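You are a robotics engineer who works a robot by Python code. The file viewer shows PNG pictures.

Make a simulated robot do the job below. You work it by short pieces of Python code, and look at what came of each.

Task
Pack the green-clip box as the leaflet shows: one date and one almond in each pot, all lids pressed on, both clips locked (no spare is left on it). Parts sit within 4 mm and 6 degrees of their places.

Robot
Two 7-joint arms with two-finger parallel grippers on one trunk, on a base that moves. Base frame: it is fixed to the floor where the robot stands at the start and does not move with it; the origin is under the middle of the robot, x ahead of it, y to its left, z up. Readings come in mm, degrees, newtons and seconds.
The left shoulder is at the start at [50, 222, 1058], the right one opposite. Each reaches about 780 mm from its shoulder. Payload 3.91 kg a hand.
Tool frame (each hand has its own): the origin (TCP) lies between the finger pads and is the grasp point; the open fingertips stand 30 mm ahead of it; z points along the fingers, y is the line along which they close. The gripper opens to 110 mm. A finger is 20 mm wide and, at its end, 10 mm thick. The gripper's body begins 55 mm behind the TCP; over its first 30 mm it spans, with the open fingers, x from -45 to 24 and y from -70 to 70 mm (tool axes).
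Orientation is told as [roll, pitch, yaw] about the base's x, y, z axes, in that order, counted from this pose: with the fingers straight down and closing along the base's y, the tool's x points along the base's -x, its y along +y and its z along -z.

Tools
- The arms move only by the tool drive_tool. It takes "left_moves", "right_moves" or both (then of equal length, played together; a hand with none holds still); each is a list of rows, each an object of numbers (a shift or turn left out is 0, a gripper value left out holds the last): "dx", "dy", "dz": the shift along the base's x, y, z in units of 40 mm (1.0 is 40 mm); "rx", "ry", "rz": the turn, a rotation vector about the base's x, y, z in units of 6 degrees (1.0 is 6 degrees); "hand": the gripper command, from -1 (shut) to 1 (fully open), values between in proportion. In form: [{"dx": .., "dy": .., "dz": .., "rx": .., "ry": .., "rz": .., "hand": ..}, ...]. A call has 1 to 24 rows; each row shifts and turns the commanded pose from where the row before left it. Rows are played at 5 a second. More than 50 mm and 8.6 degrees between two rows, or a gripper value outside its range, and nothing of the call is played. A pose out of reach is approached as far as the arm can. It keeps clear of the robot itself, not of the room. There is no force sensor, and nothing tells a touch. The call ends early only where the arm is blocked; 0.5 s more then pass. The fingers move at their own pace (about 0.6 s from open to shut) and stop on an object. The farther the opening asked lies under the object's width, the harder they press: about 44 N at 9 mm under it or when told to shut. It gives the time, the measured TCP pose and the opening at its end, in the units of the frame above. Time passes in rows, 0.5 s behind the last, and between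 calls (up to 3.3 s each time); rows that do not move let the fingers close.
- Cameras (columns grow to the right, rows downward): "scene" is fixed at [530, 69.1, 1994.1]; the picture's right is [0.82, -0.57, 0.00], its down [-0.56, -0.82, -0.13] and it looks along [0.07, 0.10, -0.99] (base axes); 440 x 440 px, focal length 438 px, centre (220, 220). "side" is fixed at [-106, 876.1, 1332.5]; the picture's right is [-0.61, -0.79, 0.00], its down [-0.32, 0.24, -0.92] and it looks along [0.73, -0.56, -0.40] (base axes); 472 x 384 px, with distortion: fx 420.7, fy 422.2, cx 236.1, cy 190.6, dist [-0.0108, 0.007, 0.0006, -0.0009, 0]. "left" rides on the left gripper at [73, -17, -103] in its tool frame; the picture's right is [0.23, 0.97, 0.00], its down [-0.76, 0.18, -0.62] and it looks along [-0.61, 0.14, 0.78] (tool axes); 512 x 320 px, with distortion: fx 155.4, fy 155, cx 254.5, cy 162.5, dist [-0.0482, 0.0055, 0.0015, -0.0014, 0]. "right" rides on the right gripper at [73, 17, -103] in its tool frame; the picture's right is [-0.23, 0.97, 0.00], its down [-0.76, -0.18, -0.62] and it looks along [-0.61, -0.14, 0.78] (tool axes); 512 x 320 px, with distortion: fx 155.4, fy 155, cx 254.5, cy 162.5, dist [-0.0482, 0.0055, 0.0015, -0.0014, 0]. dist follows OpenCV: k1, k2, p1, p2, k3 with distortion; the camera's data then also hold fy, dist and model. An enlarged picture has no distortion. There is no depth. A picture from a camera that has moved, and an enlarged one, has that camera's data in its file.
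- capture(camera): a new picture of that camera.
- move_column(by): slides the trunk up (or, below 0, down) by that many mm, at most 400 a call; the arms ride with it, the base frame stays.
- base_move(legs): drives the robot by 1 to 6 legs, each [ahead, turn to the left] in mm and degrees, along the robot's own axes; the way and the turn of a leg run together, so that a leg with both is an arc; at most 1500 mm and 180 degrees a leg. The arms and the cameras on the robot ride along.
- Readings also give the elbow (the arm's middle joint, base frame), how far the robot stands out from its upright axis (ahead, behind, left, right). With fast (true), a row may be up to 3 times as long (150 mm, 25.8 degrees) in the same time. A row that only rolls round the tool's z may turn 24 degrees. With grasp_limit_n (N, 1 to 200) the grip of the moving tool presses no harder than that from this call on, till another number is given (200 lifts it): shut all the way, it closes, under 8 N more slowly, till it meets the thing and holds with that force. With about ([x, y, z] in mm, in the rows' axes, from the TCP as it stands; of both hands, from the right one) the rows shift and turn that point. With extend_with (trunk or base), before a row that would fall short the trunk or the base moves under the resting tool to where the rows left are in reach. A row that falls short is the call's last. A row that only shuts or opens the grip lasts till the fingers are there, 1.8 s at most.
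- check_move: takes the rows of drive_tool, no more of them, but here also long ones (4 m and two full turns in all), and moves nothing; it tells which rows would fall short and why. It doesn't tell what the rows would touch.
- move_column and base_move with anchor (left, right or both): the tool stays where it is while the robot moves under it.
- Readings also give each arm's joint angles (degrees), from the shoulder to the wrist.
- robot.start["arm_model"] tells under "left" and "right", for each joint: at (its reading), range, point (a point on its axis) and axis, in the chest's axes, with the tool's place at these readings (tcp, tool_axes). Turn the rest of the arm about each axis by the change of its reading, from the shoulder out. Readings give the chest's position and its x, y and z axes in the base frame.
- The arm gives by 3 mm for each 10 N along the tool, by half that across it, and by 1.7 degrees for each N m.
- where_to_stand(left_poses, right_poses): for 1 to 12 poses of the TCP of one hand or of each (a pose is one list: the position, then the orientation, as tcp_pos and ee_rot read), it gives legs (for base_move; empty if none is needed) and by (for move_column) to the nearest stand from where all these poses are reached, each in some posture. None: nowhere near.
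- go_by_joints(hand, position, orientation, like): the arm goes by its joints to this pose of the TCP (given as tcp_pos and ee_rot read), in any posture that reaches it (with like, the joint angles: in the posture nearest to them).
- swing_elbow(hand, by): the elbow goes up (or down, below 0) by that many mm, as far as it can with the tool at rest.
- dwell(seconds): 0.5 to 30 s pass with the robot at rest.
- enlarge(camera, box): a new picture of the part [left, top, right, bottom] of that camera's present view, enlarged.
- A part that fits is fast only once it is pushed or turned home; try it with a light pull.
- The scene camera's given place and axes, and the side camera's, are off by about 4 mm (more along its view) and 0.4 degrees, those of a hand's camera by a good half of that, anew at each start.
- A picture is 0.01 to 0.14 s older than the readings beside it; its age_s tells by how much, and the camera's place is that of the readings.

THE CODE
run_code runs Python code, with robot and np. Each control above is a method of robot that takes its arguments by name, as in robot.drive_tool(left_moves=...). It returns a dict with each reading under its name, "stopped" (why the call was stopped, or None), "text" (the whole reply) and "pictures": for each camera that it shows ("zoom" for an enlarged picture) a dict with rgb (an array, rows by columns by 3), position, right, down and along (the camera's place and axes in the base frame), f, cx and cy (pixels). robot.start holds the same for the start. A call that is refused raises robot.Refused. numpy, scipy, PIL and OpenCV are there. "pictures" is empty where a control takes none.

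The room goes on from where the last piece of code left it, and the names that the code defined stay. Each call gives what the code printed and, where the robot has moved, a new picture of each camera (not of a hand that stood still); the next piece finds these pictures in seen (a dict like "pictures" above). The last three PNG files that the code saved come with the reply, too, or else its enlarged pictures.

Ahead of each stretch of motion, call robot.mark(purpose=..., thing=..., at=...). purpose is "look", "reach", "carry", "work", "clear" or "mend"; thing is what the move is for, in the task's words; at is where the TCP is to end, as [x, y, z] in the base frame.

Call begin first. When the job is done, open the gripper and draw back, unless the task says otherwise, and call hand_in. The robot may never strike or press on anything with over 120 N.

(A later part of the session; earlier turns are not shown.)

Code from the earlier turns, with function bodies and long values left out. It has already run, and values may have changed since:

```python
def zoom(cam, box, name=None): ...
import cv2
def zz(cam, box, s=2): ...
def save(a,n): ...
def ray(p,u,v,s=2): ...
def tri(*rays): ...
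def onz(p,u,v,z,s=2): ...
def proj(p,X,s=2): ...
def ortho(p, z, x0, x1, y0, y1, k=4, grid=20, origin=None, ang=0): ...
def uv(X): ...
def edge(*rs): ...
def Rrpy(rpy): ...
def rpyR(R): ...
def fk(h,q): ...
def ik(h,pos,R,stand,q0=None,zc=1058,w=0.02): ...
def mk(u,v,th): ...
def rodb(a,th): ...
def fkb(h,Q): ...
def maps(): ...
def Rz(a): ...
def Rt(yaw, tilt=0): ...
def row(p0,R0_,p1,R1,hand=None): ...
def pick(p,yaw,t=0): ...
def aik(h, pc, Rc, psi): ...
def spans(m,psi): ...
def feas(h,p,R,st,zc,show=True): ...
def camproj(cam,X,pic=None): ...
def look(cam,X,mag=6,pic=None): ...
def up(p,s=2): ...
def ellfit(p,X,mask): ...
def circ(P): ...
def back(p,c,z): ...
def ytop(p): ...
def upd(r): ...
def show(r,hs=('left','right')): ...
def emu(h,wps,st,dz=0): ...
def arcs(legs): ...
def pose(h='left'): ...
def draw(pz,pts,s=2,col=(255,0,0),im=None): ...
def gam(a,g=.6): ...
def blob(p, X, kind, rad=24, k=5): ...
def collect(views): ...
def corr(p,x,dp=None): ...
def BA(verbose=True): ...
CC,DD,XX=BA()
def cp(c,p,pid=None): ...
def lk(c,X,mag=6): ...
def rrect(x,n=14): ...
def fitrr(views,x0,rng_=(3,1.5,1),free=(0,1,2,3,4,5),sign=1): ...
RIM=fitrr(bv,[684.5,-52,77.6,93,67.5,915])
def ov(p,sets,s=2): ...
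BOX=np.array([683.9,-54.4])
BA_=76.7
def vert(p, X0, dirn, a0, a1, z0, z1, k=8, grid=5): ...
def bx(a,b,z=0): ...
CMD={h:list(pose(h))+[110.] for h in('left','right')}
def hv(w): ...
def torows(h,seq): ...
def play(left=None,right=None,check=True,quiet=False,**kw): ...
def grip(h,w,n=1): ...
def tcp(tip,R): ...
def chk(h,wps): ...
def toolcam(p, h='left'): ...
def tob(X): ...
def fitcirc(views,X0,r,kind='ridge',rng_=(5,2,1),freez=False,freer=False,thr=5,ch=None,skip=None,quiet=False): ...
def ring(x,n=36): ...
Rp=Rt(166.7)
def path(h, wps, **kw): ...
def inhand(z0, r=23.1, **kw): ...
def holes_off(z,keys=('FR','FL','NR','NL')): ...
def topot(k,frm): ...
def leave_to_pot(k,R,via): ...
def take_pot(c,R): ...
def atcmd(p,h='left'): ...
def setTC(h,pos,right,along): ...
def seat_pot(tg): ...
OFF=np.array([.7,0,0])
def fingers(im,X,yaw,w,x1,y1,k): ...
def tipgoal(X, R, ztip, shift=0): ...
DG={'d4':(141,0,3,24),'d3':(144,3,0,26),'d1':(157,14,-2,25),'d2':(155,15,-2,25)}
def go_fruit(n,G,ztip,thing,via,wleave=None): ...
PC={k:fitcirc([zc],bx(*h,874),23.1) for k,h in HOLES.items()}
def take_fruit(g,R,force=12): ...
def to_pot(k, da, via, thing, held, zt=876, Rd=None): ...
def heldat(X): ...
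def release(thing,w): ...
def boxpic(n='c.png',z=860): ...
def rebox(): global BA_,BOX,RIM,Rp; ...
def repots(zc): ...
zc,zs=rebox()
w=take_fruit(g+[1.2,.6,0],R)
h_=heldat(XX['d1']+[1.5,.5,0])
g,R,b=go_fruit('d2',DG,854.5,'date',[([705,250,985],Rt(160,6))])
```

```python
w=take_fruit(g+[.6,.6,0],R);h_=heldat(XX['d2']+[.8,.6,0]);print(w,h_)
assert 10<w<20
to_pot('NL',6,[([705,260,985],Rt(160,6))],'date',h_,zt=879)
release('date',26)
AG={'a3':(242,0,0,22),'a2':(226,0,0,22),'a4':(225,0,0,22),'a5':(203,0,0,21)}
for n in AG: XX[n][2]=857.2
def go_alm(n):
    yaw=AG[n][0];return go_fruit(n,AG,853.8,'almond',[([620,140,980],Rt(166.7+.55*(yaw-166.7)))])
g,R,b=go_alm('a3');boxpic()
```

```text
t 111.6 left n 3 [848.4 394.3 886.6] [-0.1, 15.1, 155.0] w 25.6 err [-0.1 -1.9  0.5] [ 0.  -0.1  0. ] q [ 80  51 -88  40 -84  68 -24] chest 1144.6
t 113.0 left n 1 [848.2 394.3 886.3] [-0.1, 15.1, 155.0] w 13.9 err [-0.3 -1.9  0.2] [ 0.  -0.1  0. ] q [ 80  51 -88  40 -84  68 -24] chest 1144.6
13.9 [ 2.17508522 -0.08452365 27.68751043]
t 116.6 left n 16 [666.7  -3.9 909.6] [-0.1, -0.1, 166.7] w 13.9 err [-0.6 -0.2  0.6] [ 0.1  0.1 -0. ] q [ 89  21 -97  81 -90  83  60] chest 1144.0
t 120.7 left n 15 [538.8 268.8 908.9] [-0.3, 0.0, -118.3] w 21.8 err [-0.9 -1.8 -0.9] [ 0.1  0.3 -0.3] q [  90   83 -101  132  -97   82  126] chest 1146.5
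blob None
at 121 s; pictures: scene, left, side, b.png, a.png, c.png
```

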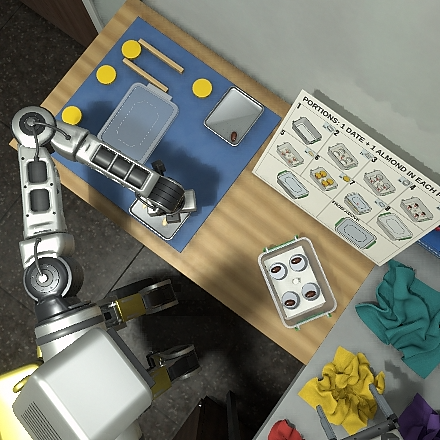

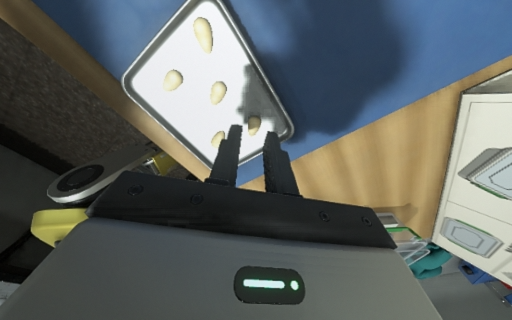

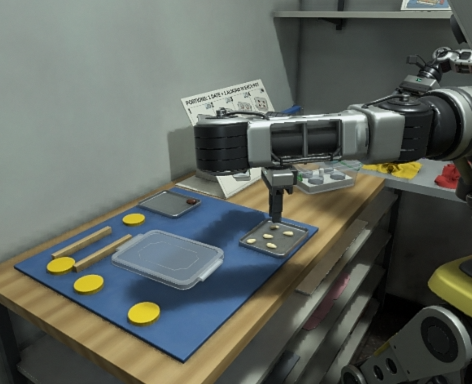

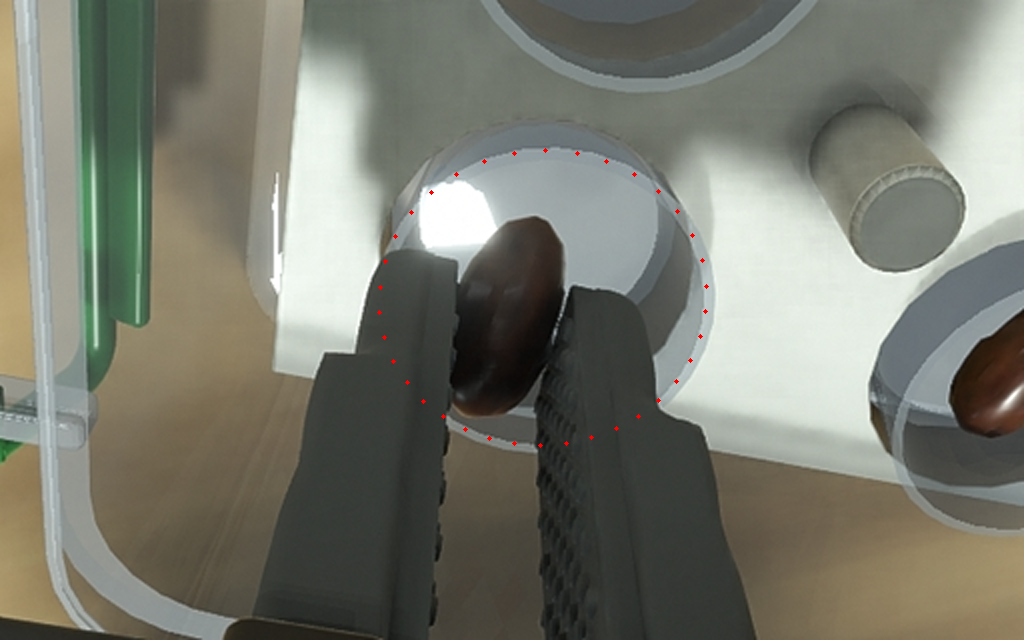

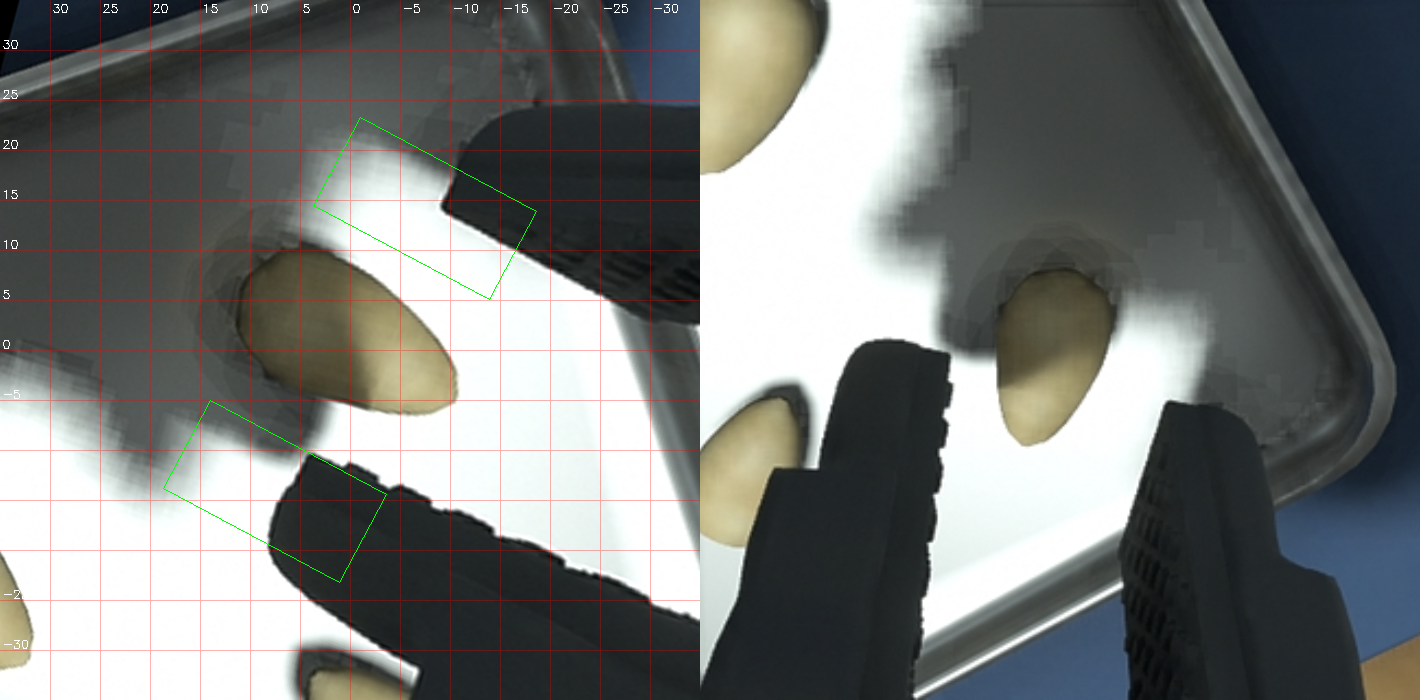

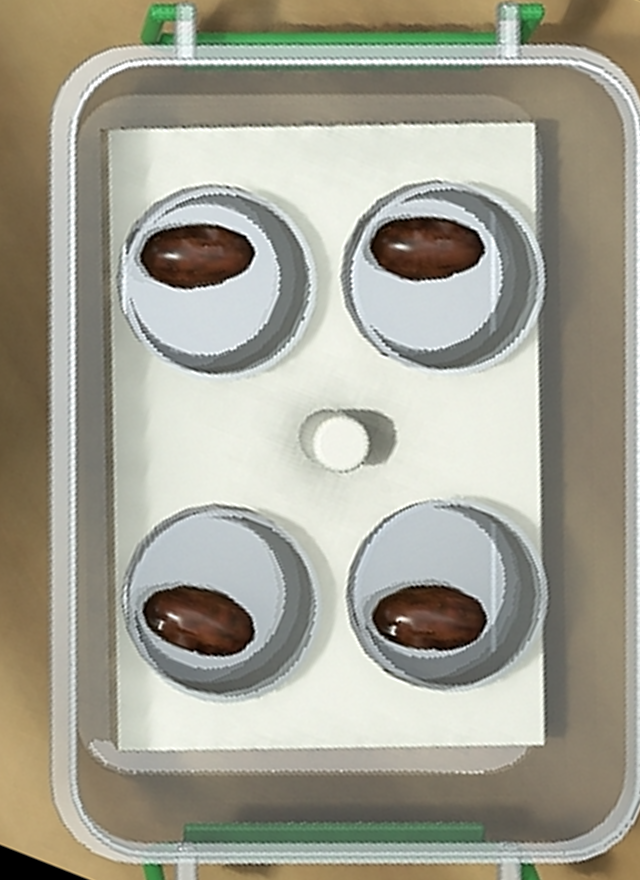

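```python
def alm_to(n,k,d,da):
    w=take_fruit(g+[*d,0],R);h_=heldat(XX[n]+[*d,0]);print(w,h_.round(1));assert 8<w<16
    yaw=AG[n][0];to_pot(k,da,[([620,140,985],Rt(166.7+.55*(yaw-166.7)))],'almond',h_,zt=878.5);release('almond',22)
alm_to('a3','FR',[2,1],9)
g,R,b=go_alm('a2');boxpic()
```

```text
t 121.7 left n 3 [540.  269.7 883.7] [-0.3, 0.0, -118.3] w 21.8 err [-1.7 -1.9 -0.1] [ 0.1  0.3 -0.3] q [  86   82 -103  131 -101   78  126] chest 1146.5
t 122.7 left n 1 [539.9 269.6 883.7] [-0.3, 0.0, -118.3] w 12.5 err [-1.8 -2.  -0.1] [ 0.1  0.3 -0.3] q [  86   82 -103  131 -101   78  126] chest 1146.5
12.5 [ 0.   0.  26.6]
t 126.4 left n 16 [706.6 -90.4 908.9] [-0.1, 0.1, 166.6] w 12.4 err [-1.  -1.5  0.4] [ 0.1 -0.1 -0.1] q [ 88   0 -96  47 -87  84  48] chest 1143.5
t 130.3 left n 15 [514.  310.3 910.4] [0.1, -0.2, -134.1] w 22.9 err [-2.4 -1.1  0.6] [-0.2  0.1 -0.1] q [  90   95 -101  136  -98   82  102] chest 1143.8
blob (array([ 0.3, -0.4,  0. ]), 176, 42)
at 130 s; pictures: scene, left, side, b.png, a.png, c.png
```

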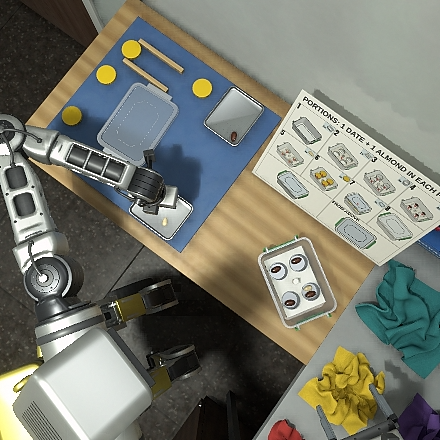

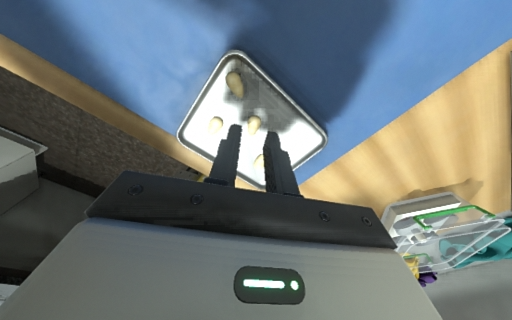

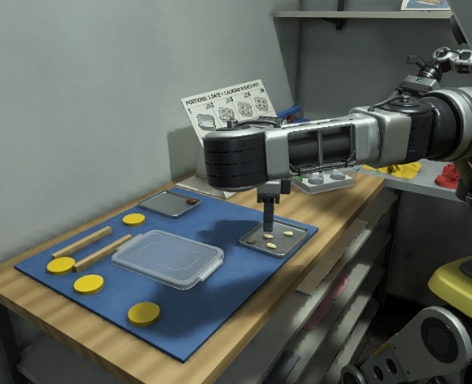

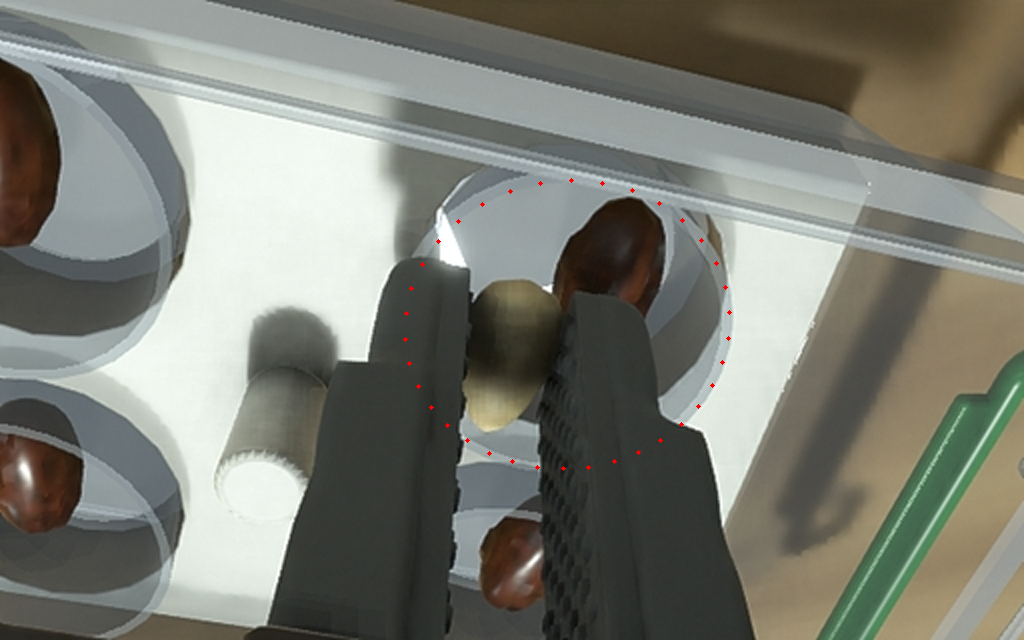

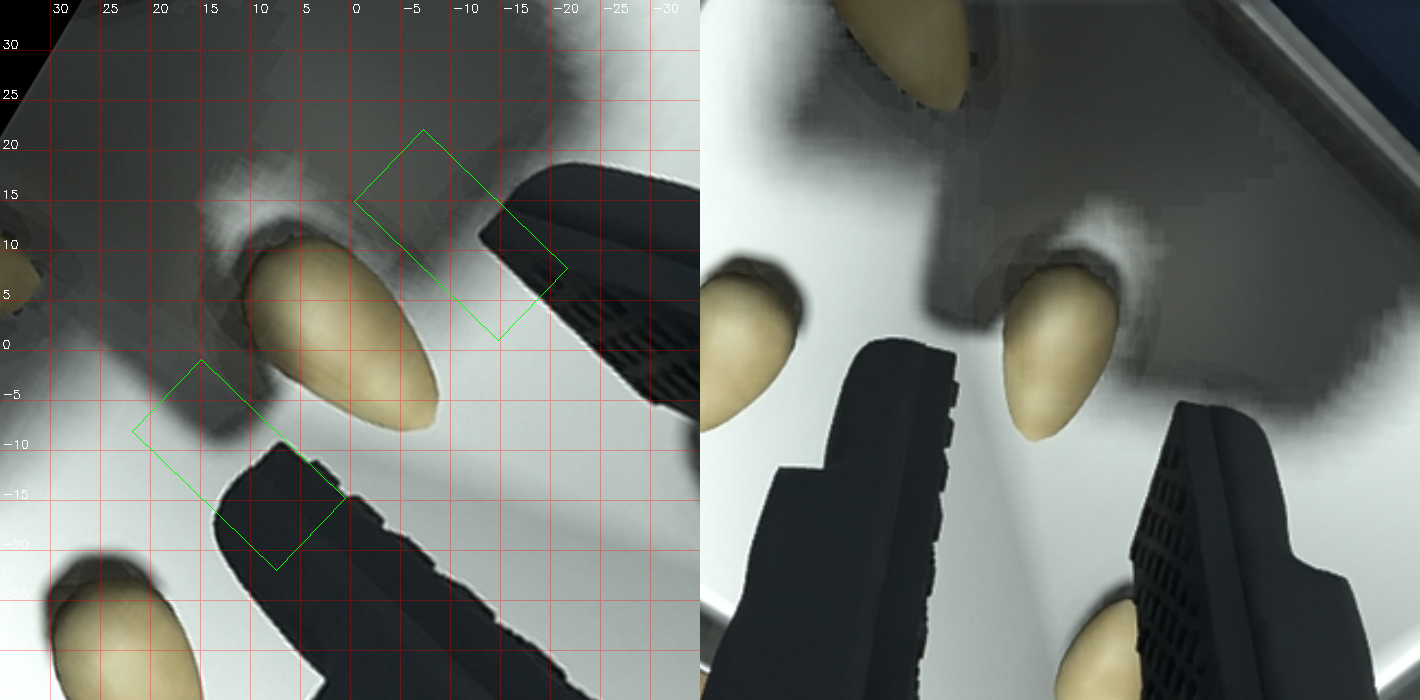

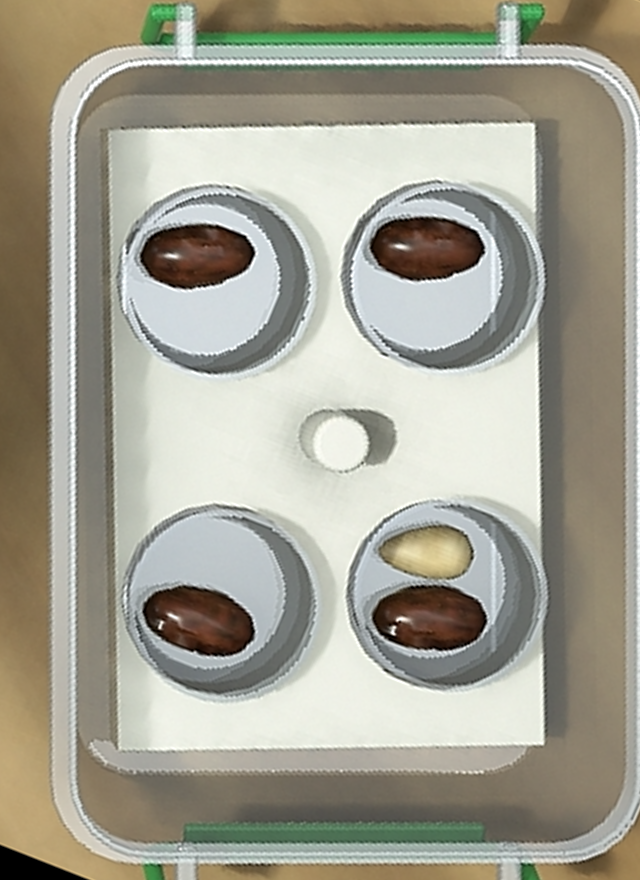

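```python
alm_to('a2','FL',[2,1.2],-9)
g,R,b=go_alm('a4');boxpic()
```

```text
t 131.3 left n 3 [517.5 310.6 884.4] [0.0, -0.2, -134.1] w 22.9 err [-0.9 -2.   0.6] [-0.1  0.1 -0.1] q [  86   93 -103  134 -102   78  102] chest 1143.8
t 132.2 left n 1 [517.5 310.6 884.4] [0.0, -0.2, -134.1] w 12.4 err [-0.9 -2.   0.6] [-0.1  0.1 -0.1] q [  86   93 -103  134 -102   78  102] chest 1143.8
12.4 [ 0.   0.  26.6]
t 135.6 left n 15 [720.9 -31.8 908.3] [0.0, 0.0, 166.4] w 12.3 err [ 0.2 -1.5 -0.2] [ 0.   0.  -0.3] q [ 88  11 -97  59 -88  83  48] chest 1143.0
t 139.5 left n 14 [495.2 263.6 909.9] [0.2, 0.1, -135.2] w 21.7 err [-1.8 -1.   0.1] [-0.1 -0.2 -0.2] q [  90   87 -102  142  -99   83  114] chest 1142.0
blob (array([ 0.2, -0.8,  0. ]), 172, 39)
at 139 s; pictures: scene, left, side, b.png, a.png, c.png
```

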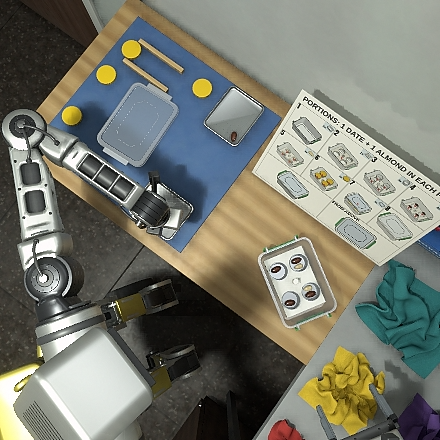

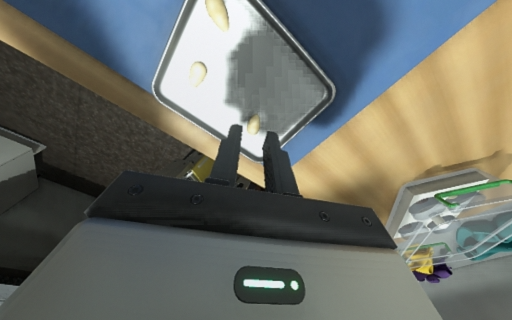

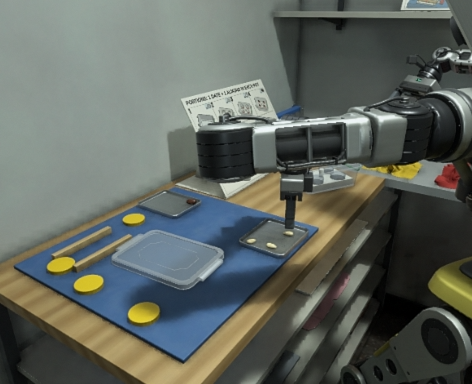

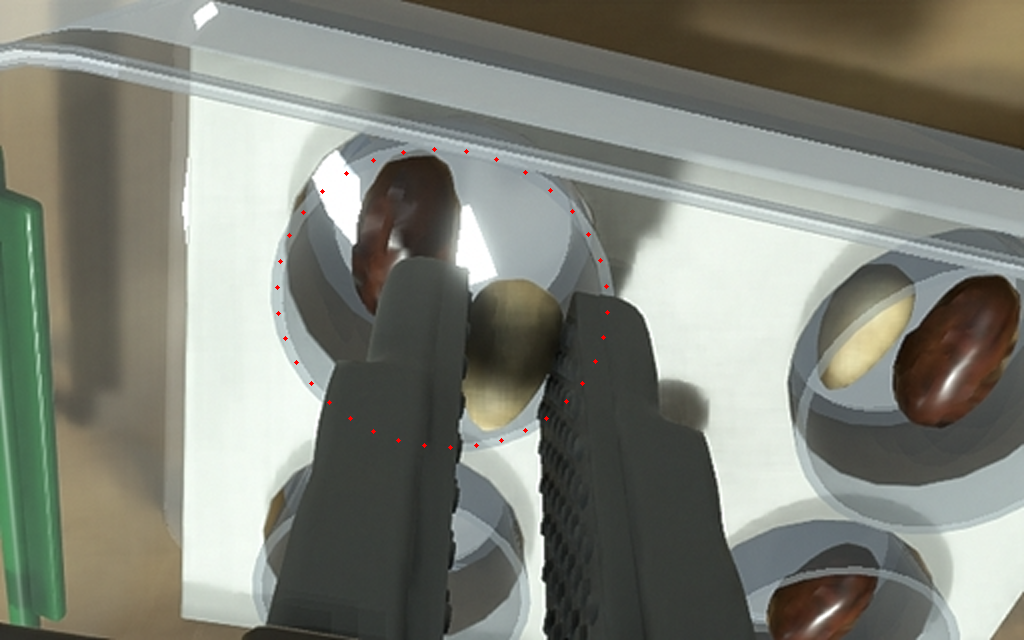

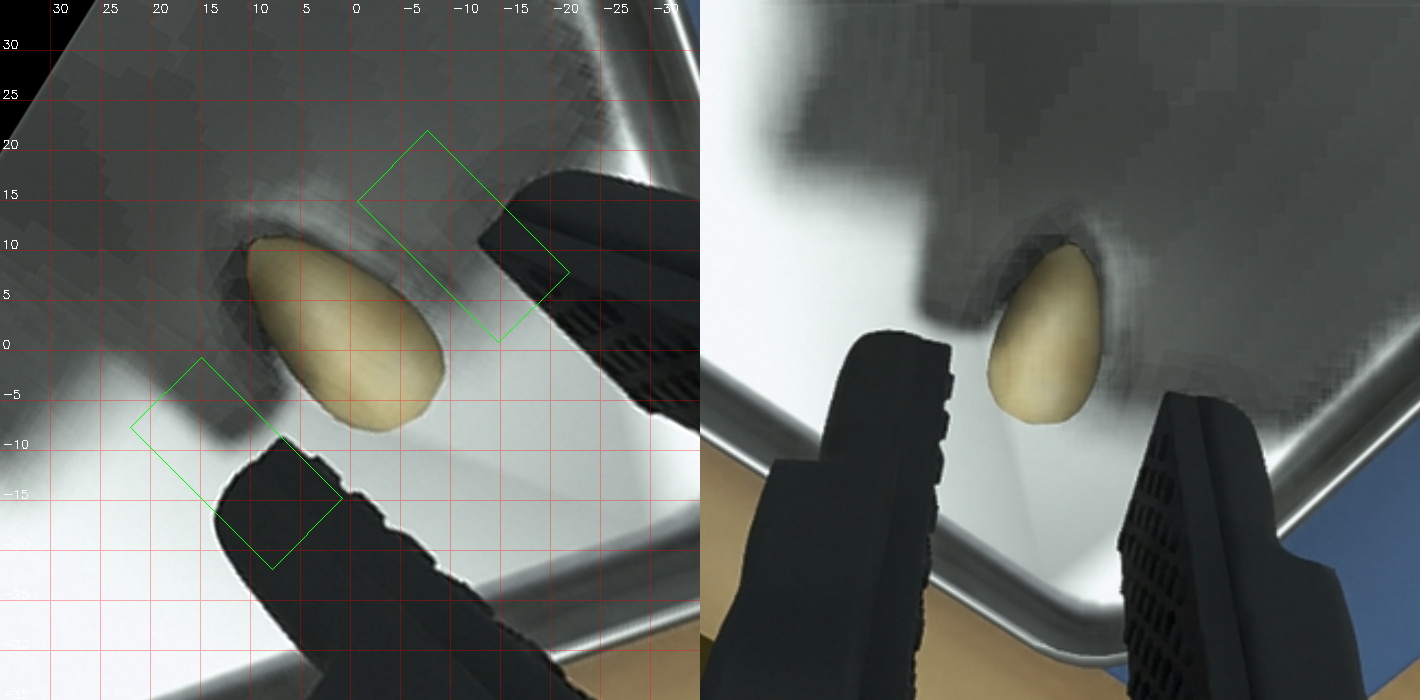

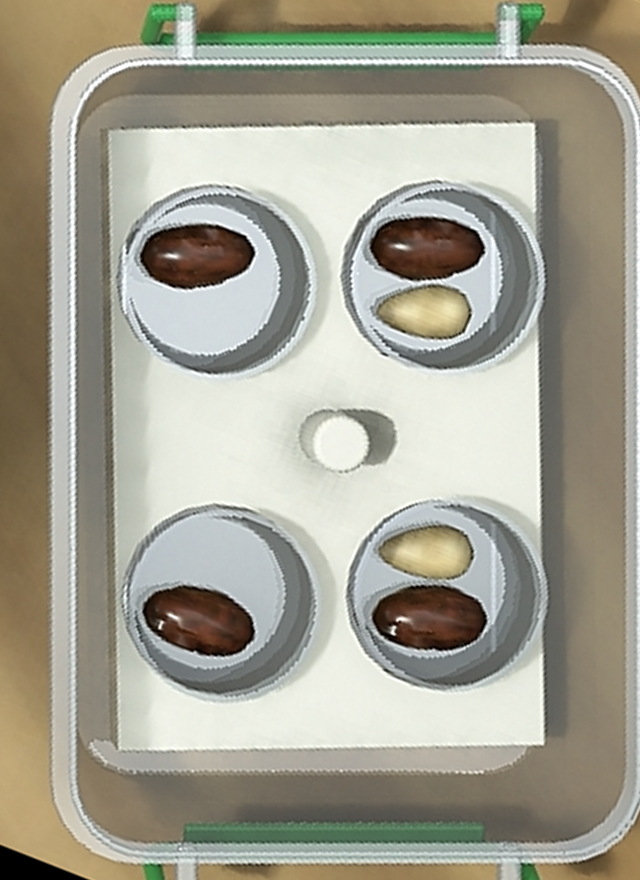

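```python
alm_to('a4','NR',[.5,0],9)
g,R,b=go_alm('a5');boxpic()
```

```text
t 140.4 left n 3 [496.9 262.5 883.7] [0.2, 0.1, -135.2] w 21.7 err [-0.6 -2.1 -0.1] [-0.1 -0.2 -0.2] q [  88   85 -107  140 -105   78  115] chest 1147.7
t 141.6 left n 1 [496.9 262.5 883.8] [0.2, 0.1, -135.2] w 12.3 err [-0.6 -2.1  0. ] [-0.1 -0.2 -0.2] q [  88   85 -107  140 -105   78  115] chest 1147.7
12.3 [ 0.   0.  26.6]
t 145.0 left n 15 [653.3 -79.1 908.3] [0.0, -0.2, 166.5] w 12.2 err [-0.  -0.3 -0.2] [ 0.   0.2 -0.2] q [ 87   8 -95  69 -91  84  62] chest 1149.5
t 149.1 left n 15 [481.4 329.9 910.1] [-0.1, 0.0, -157.3] w 20.6 err [ 0.1 -2.2  0.3] [ 0.1  0.  -0.3] q [ 86 104 -99 142 -99  82  75] chest 1146.0
blob (array([ 0.9, -0.1,  0. ]), 191, 20)
at 149 s; pictures: scene, left, side, b.png, a.png, c.png
```

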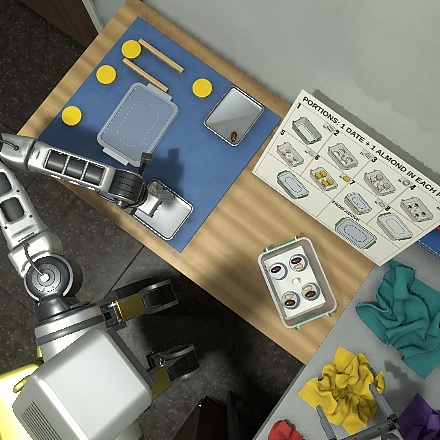

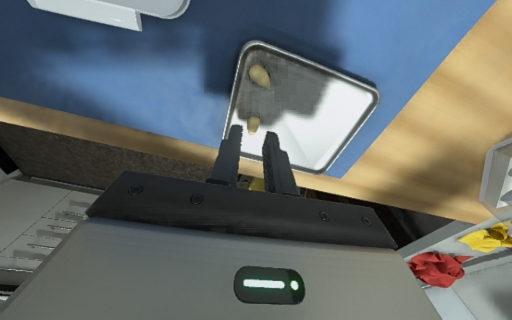

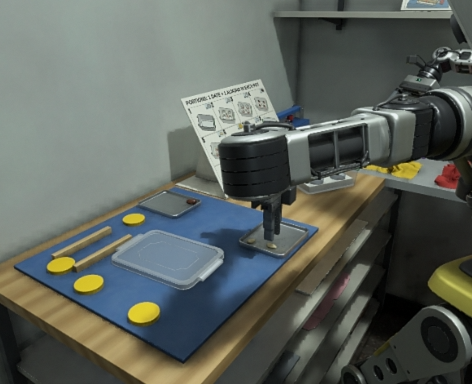

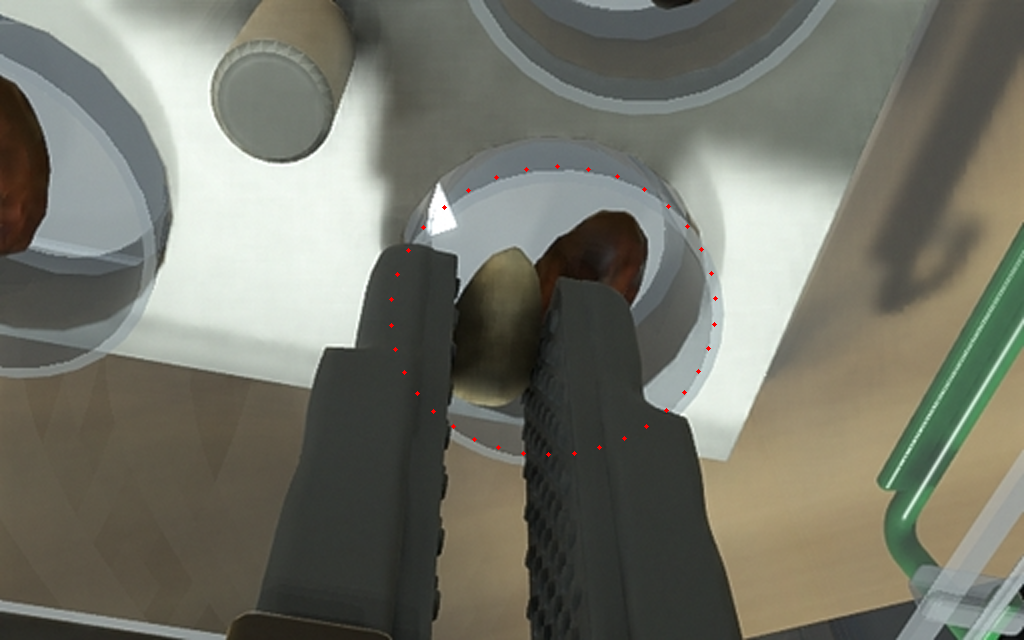

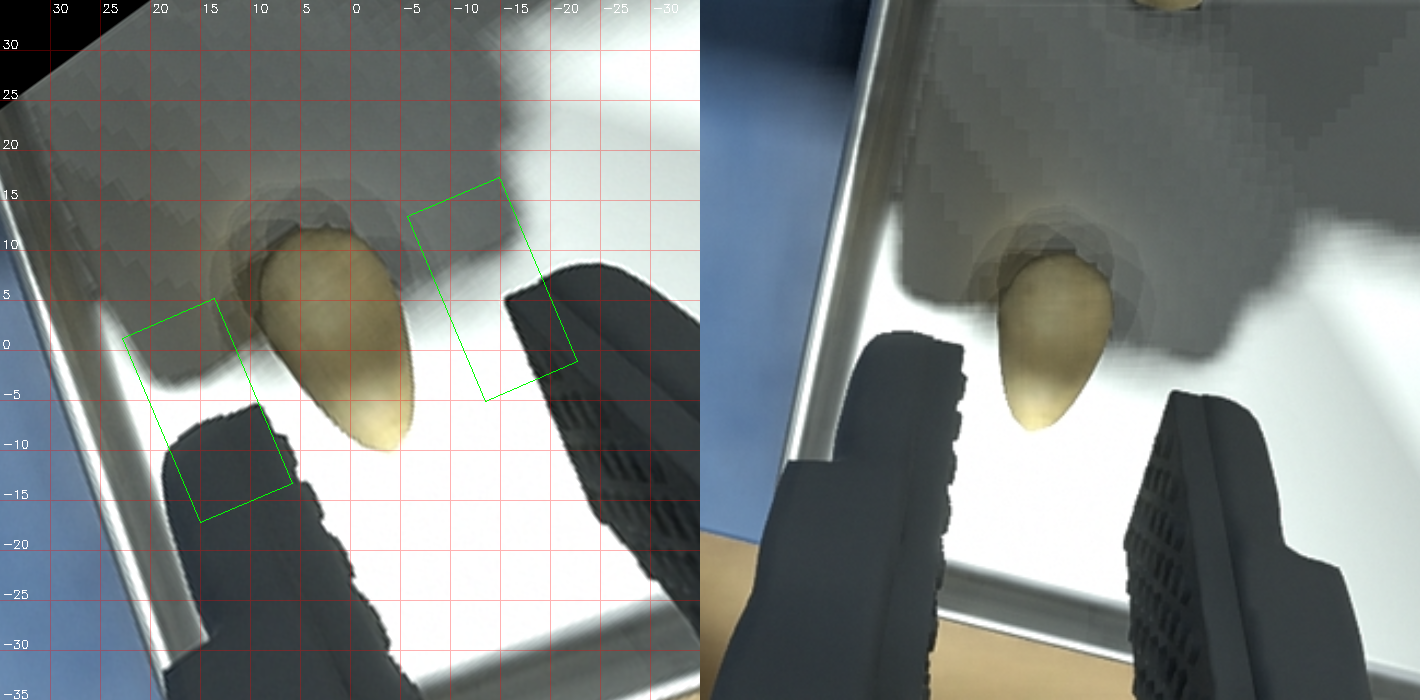

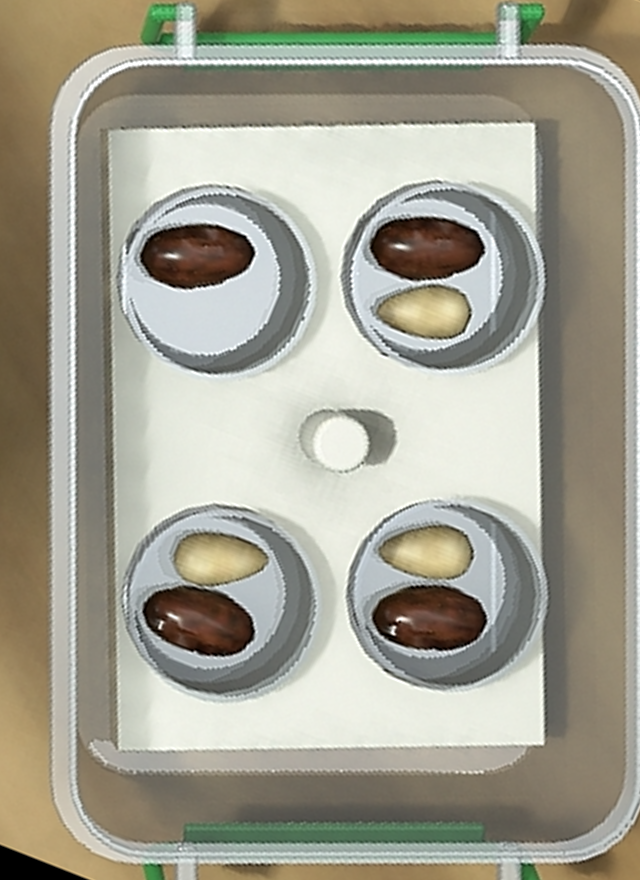

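```python
alm_to('a5','NL',[2,.6],-9)
LG={'l1':(166.7,0),'l2':(180,0),'l4':(205,7),'l3':(212,18)}
def lidfit(z,X,**kw): return fitcirc([z],X,26.1,kind='down',ch=(.5,.5,-1),thr=15,**kw)
def go_lid(n,via,w0=None):
    yaw,t=LG[n];R=Rt(yaw,t);X=XX[n].copy();X[2]=853.5;g=tipgoal(X,R,850.3,3 if t>10 else 0);p=CMD['left'][0]
    robot.mark(purpose='reach',thing='pot lid',at=[float(x) for x in g])
    play(path('left',[([p[0],p[1],985],CMD['left'][1])]+[(v[0],v[1],66) for v in via]+[(g+[-8,-8,70],R,66),(g+[0,0,27],R,66)],blend=45),grasp_limit_n=200)
    z=atcmd(lk('left',XX[n],3.5));c=lidfit(z,XX[n]);print('lid off',(c[:3]-XX[n]).round(1))
    im=ortho(z,857.2,-55,55,-55,55,k=6,grid=10,origin=XX[n]);fingers(im,g+30*R[:,2]-XX[n]+c[:3]-XX[n],yaw,66,55,55,6)
    save(np.hstack([im,cv2.resize(ov(z,[ring(c)]),(1056,660))[:,100:950]]),'a.png');return g+c[:3]-XX[n],R,c
g,R,c=go_lid('l1',[([650,190,980],Rp),([585,420,965],Rp)]);zc=boxpic();repots(zc)
```

```text
t 149.9 left n 3 [483.4 331.5 883.1] [-0.2, 0.0, -157.3] w 20.6 err [ 0.1 -1.2 -0.7] [ 0.2  0.1 -0.3] q [  83  102 -102  140 -104   77   76] chest 1146.0
t 150.9 left n 1 [483.3 331.5 883.4] [-0.2, 0.0, -157.3] w 12.4 err [-0.  -1.2 -0.4] [ 0.2  0.1 -0.3] q [  83  102 -102  140 -104   77   76] chest 1146.0
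12.4 [ 0.   0.  26.6]
t 154.3 left n 15 [665.  -20.  908.4] [-0.2, -0.1, 166.4] w 12.3 err [-1.  -1.2 -0.1] [ 0.2  0.1 -0.3] q [ 88  18 -96  78 -91  83  61] chest 1148.1
t 159.7 left n 21 [450.7 648.4 907.4] [0.0, 0.2, 166.5] w 65.7 err [-0.5 -1.1  0.1] [-0.  -0.2 -0.2] q [  99  124 -102   89  -95   85  -34] chest 1149.9
circ [451.1 650.4 857.1  26.1] n 71 good 35
lid off [-0.1  0.9  0. ]
{'FR': array([-37.3, -30.3]), 'FL': array([ 40.8, -29.6]), 'NR': array([-40.2,  25.3]), 'NL': array([39.5, 26.9])}
at 160 s; pictures: scene, left, side, b.png, a.png, c.png
```

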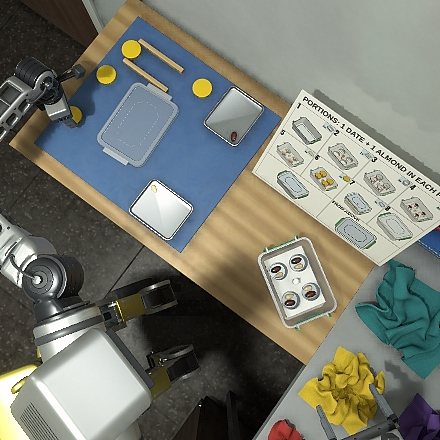

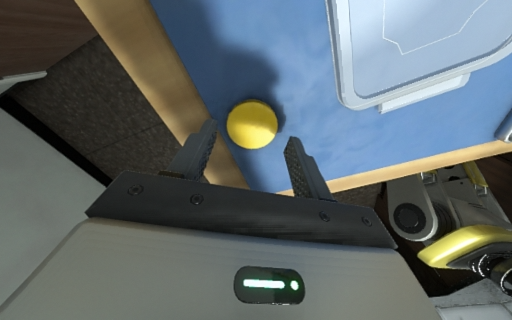

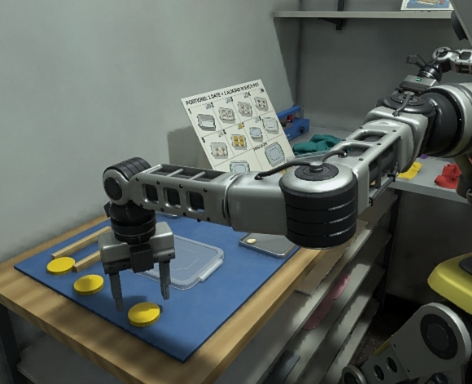

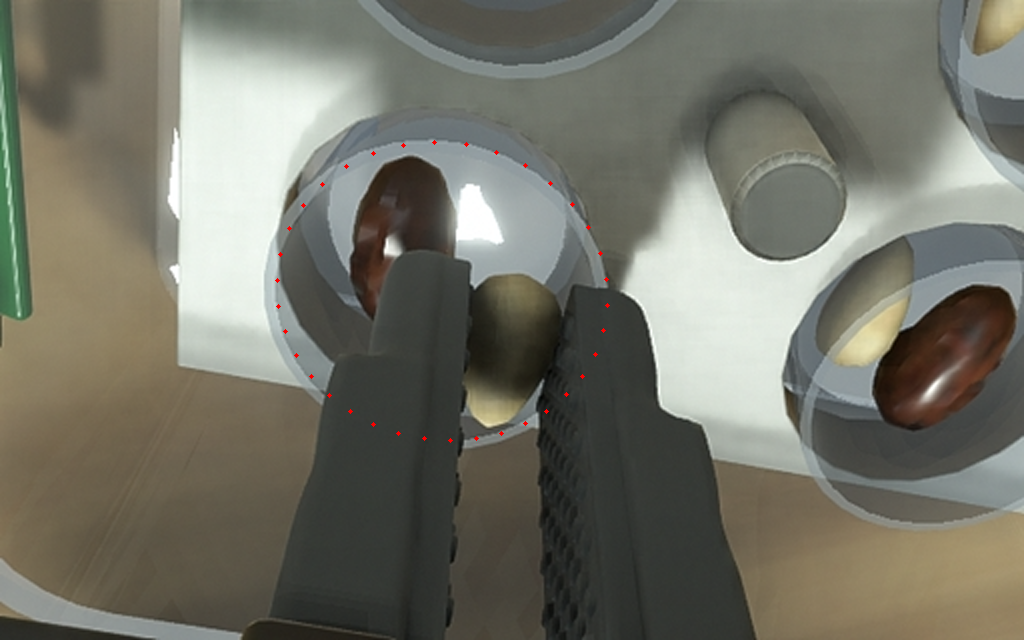

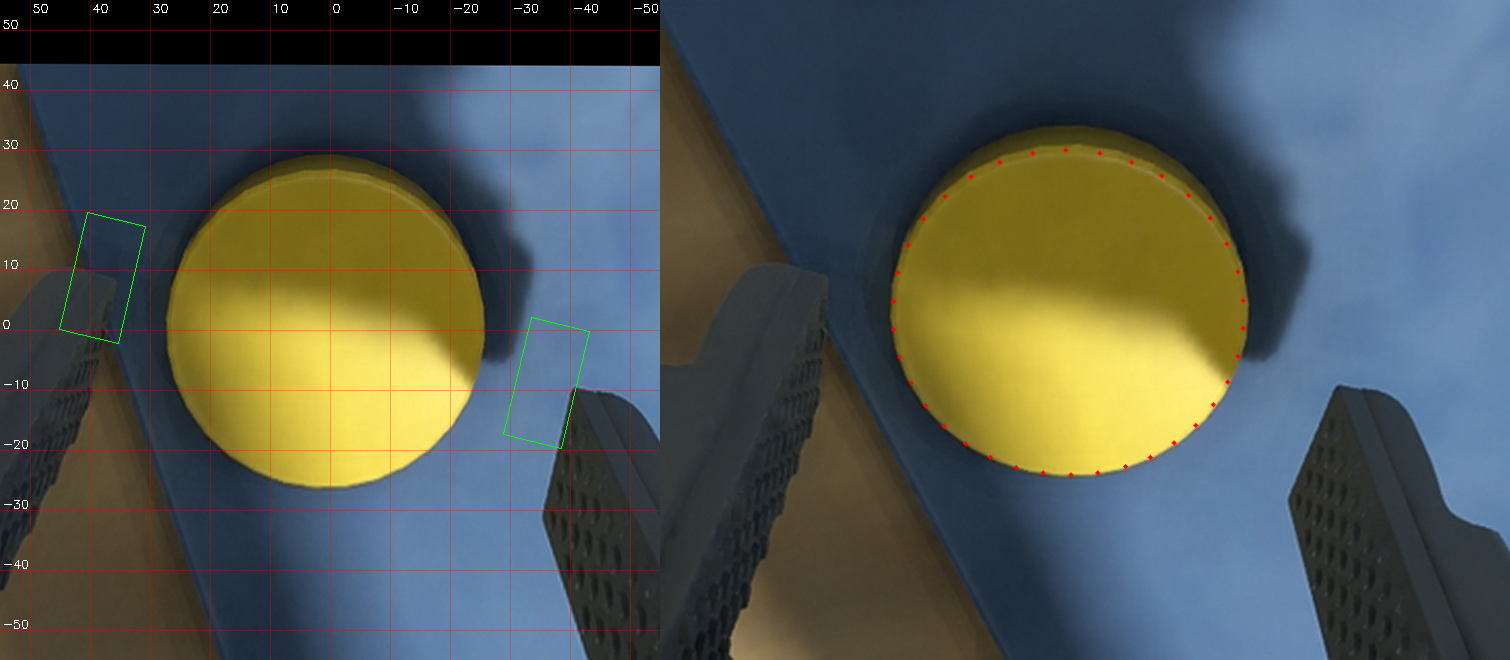

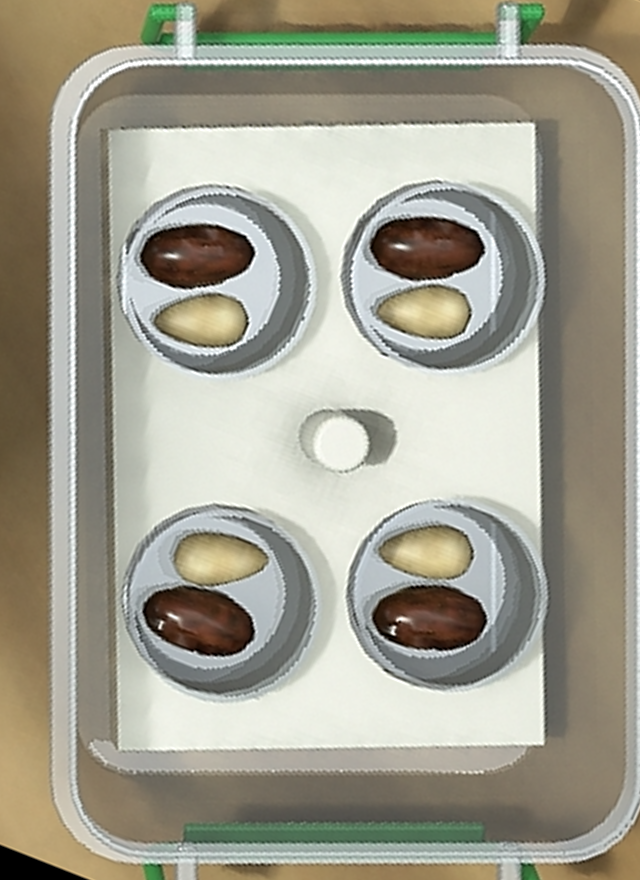

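```python
def lidfit(z,X,**kw): return fitcirc([z],X,26.45,kind='down',ch=(.5,.5,-1),thr=15,**kw)
def take_lid(g,R,c,k,via,tilt=0):
    play(path('left',[(g,R)],vmax=14,vend=4))
    r=play(grip('left',0,1),grasp_limit_n=40);assert 48<r['left_grip_width']<55
    p,R,_=CMD['left'];h=R.T@(c[:3]-p);h[1]=0
    Rd=Rt(166.7,tilt);T_=PC[k][:3]+OFF+[0,0,58]-Rd@h
    robot.mark(purpose='carry',thing='pot lid',at=[float(x) for x in T_-[0,0,56]])
    play(path('left',[(p+[0,0,65],R)]+via+[([T_[0],T_[1],995],Rd),(T_,Rd)],blend=45,vend=5))
    return aim_lid(k,h)
def aim_lid(k,h):
    p,R,_=CMD['left'];X=p+R@h;z=atcmd(lk('left',X,3.5));L=lidfit(z,X,rng_=(3,1.5,1));lidfit(z,L[:3],rng_=(1.5,1),freez=True)
    zw=atcmd(lk('left',(X+2*PC[k][:3])/3,3));zw2=atcmd(lk('left',bx(0,0,874),2.3));cs={}
    for kk in PC:
        if kk in DONE:continue
        cc=fitcirc([zw if kk==k else zw2],PC[kk][:3]+OFF,23.1,rng_=(3,1.5,1),thr=4)
        if cc is not None: cs[kk]=cc;print('  ',kk,(cc-PC[kk])[:2].round(1))
    save(ov(zw,[ring(L)]+[ring(v) for v in cs.values()]),'a.png');print('lid-tcp',(L[:3]-p).round(1),'pot-lid',(cs[k]-L)[:2].round(1) if k in cs else None)
    zs=lk('side',X-[0,0,25],6);save(ov(zs,[ring(L)]),'b.png');return L,cs
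DONE=[]
L,cs=take_lid(g,R,c,'FR',[([585,420,975],Rp),([655,180,990],Rp)])
```

```text
t 160.7 left n 3 [451.2 649.5 881.1] [0.0, 0.3, 166.5] w 65.7 err [ 0.1 -0.9  0.8] [-0.1 -0.3 -0.2] q [  99  124 -107   88  -95   80  -34] chest 1149.8
t 161.6 left n 1 [450.6 649.7 881.6] [0.0, 0.3, 166.5] w 51.8 err [-0.5 -0.7  1.3] [-0.1 -0.3 -0.2] q [  99  124 -107   88  -95   80  -34] chest 1149.8
t 166.7 left n 23 [704.5 -97.2 955.7] [0.0, 0.3, 166.5] w 51.8 err [-1.   0.4  0.5] [-0.1 -0.3 -0.2] q [ 92  -1 -94  47 -86  88  48] chest 1145.1
circ [705.5 -97.8 932.   26.4] n 57 good 54
circ [705.9 -97.8 932.6  26.4] n 56 good 53
circ [704.4 -98.5 874.   23.1] n 11 good 7
   FR [-0.4 -0.9]
circ [722.4 -21.1 874.   23.1] n 24 good 20
   FL [0.3 0.4]
circ [649.6 -88.1 874.   23.1] n 18 good 18
   NR [-0.4 -0.4]
circ [666.7  -9.4 874.   23.1] n 25 good 19
   NL [-0.1  0.4]
lid-tcp [ -0.   -0.1 -23.2] pot-lid [-1.1 -0.8]
at 167 s; pictures: scene, left, side, a.png, b.png
```

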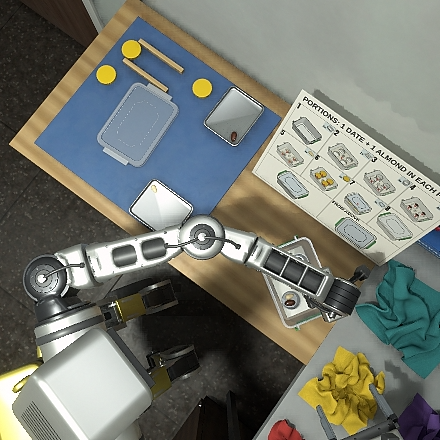

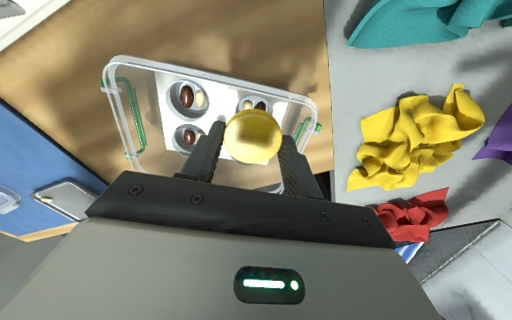

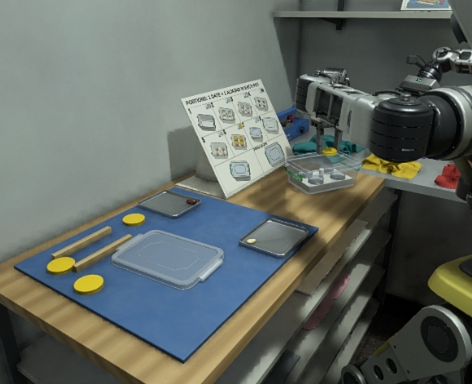

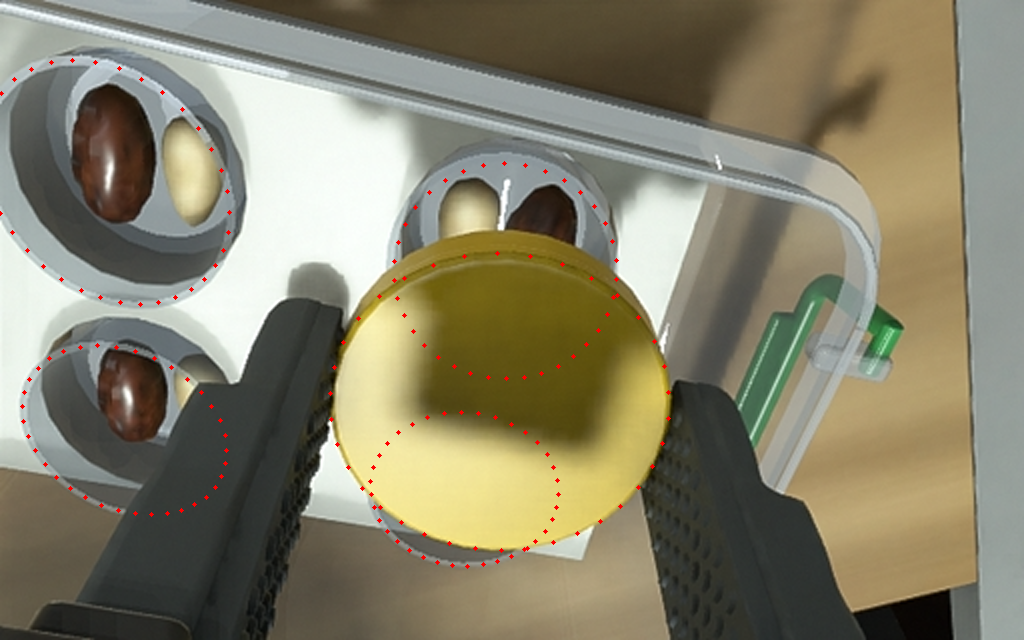

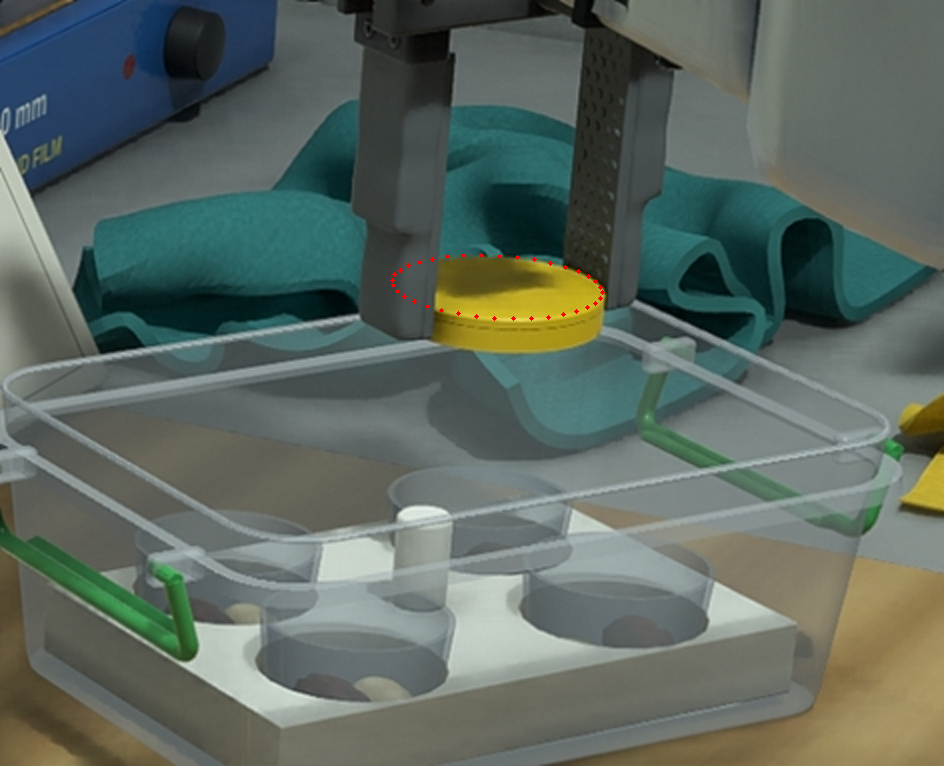

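```python
def lidz(k,X,name='b.png'):
    # height of the lid's top from the side camera and the hand camera together
    zs=lk('side',X,6);z=atcmd(lk('left',X,3.5));zr=lk('left',X,3.5)
    Lh=fitcirc([z],X,26.45,kind='down',ch=(.5,.5,-1),thr=15,freez=True,rng_=(4,2,1),quiet=True);print('in hand (lid - cmd tcp)',(Lh[:3]-CMD['left'][0]).round(1))
    an=np.degrees(np.arctan2(*(X-zs['position'])[[1,0]]))-90
    save(np.hstack([vert(zs,X,an,-45,45,845,900,k=8),cv2.resize(ov(z,[ring(Lh)]),(704,440))]),name);return Lh
p,Rl,_=CMD['left'];t=p[:2]+(PC['FR'][:2]-L[:2])
robot.mark(purpose='work',thing='pot lid',at=[float(t[0]),float(t[1]),894])
play(path('left',[([*t,935],Rl),([*t,910],Rl)],vmax=20,vend=6)+[([*t,z_],Rl,0) for z_ in(906,902,899)])
lidz('FR',np.r_[PC['FR'][:2],877])
```

```text
t 168.3 left n 7 [704.9 -98.8 900.3] [0.1, 0.2, 166.4] w 51.8 err [ 0.1 -1.3  1.3] [-0.1 -0.2 -0.3] q [ 86  -2 -96  45 -89  83  48] chest 1145.2
in hand (lid - cmd tcp) [  0.5  -0.1 -22.6]
at 168 s; pictures: scene, left, side, b.png
```

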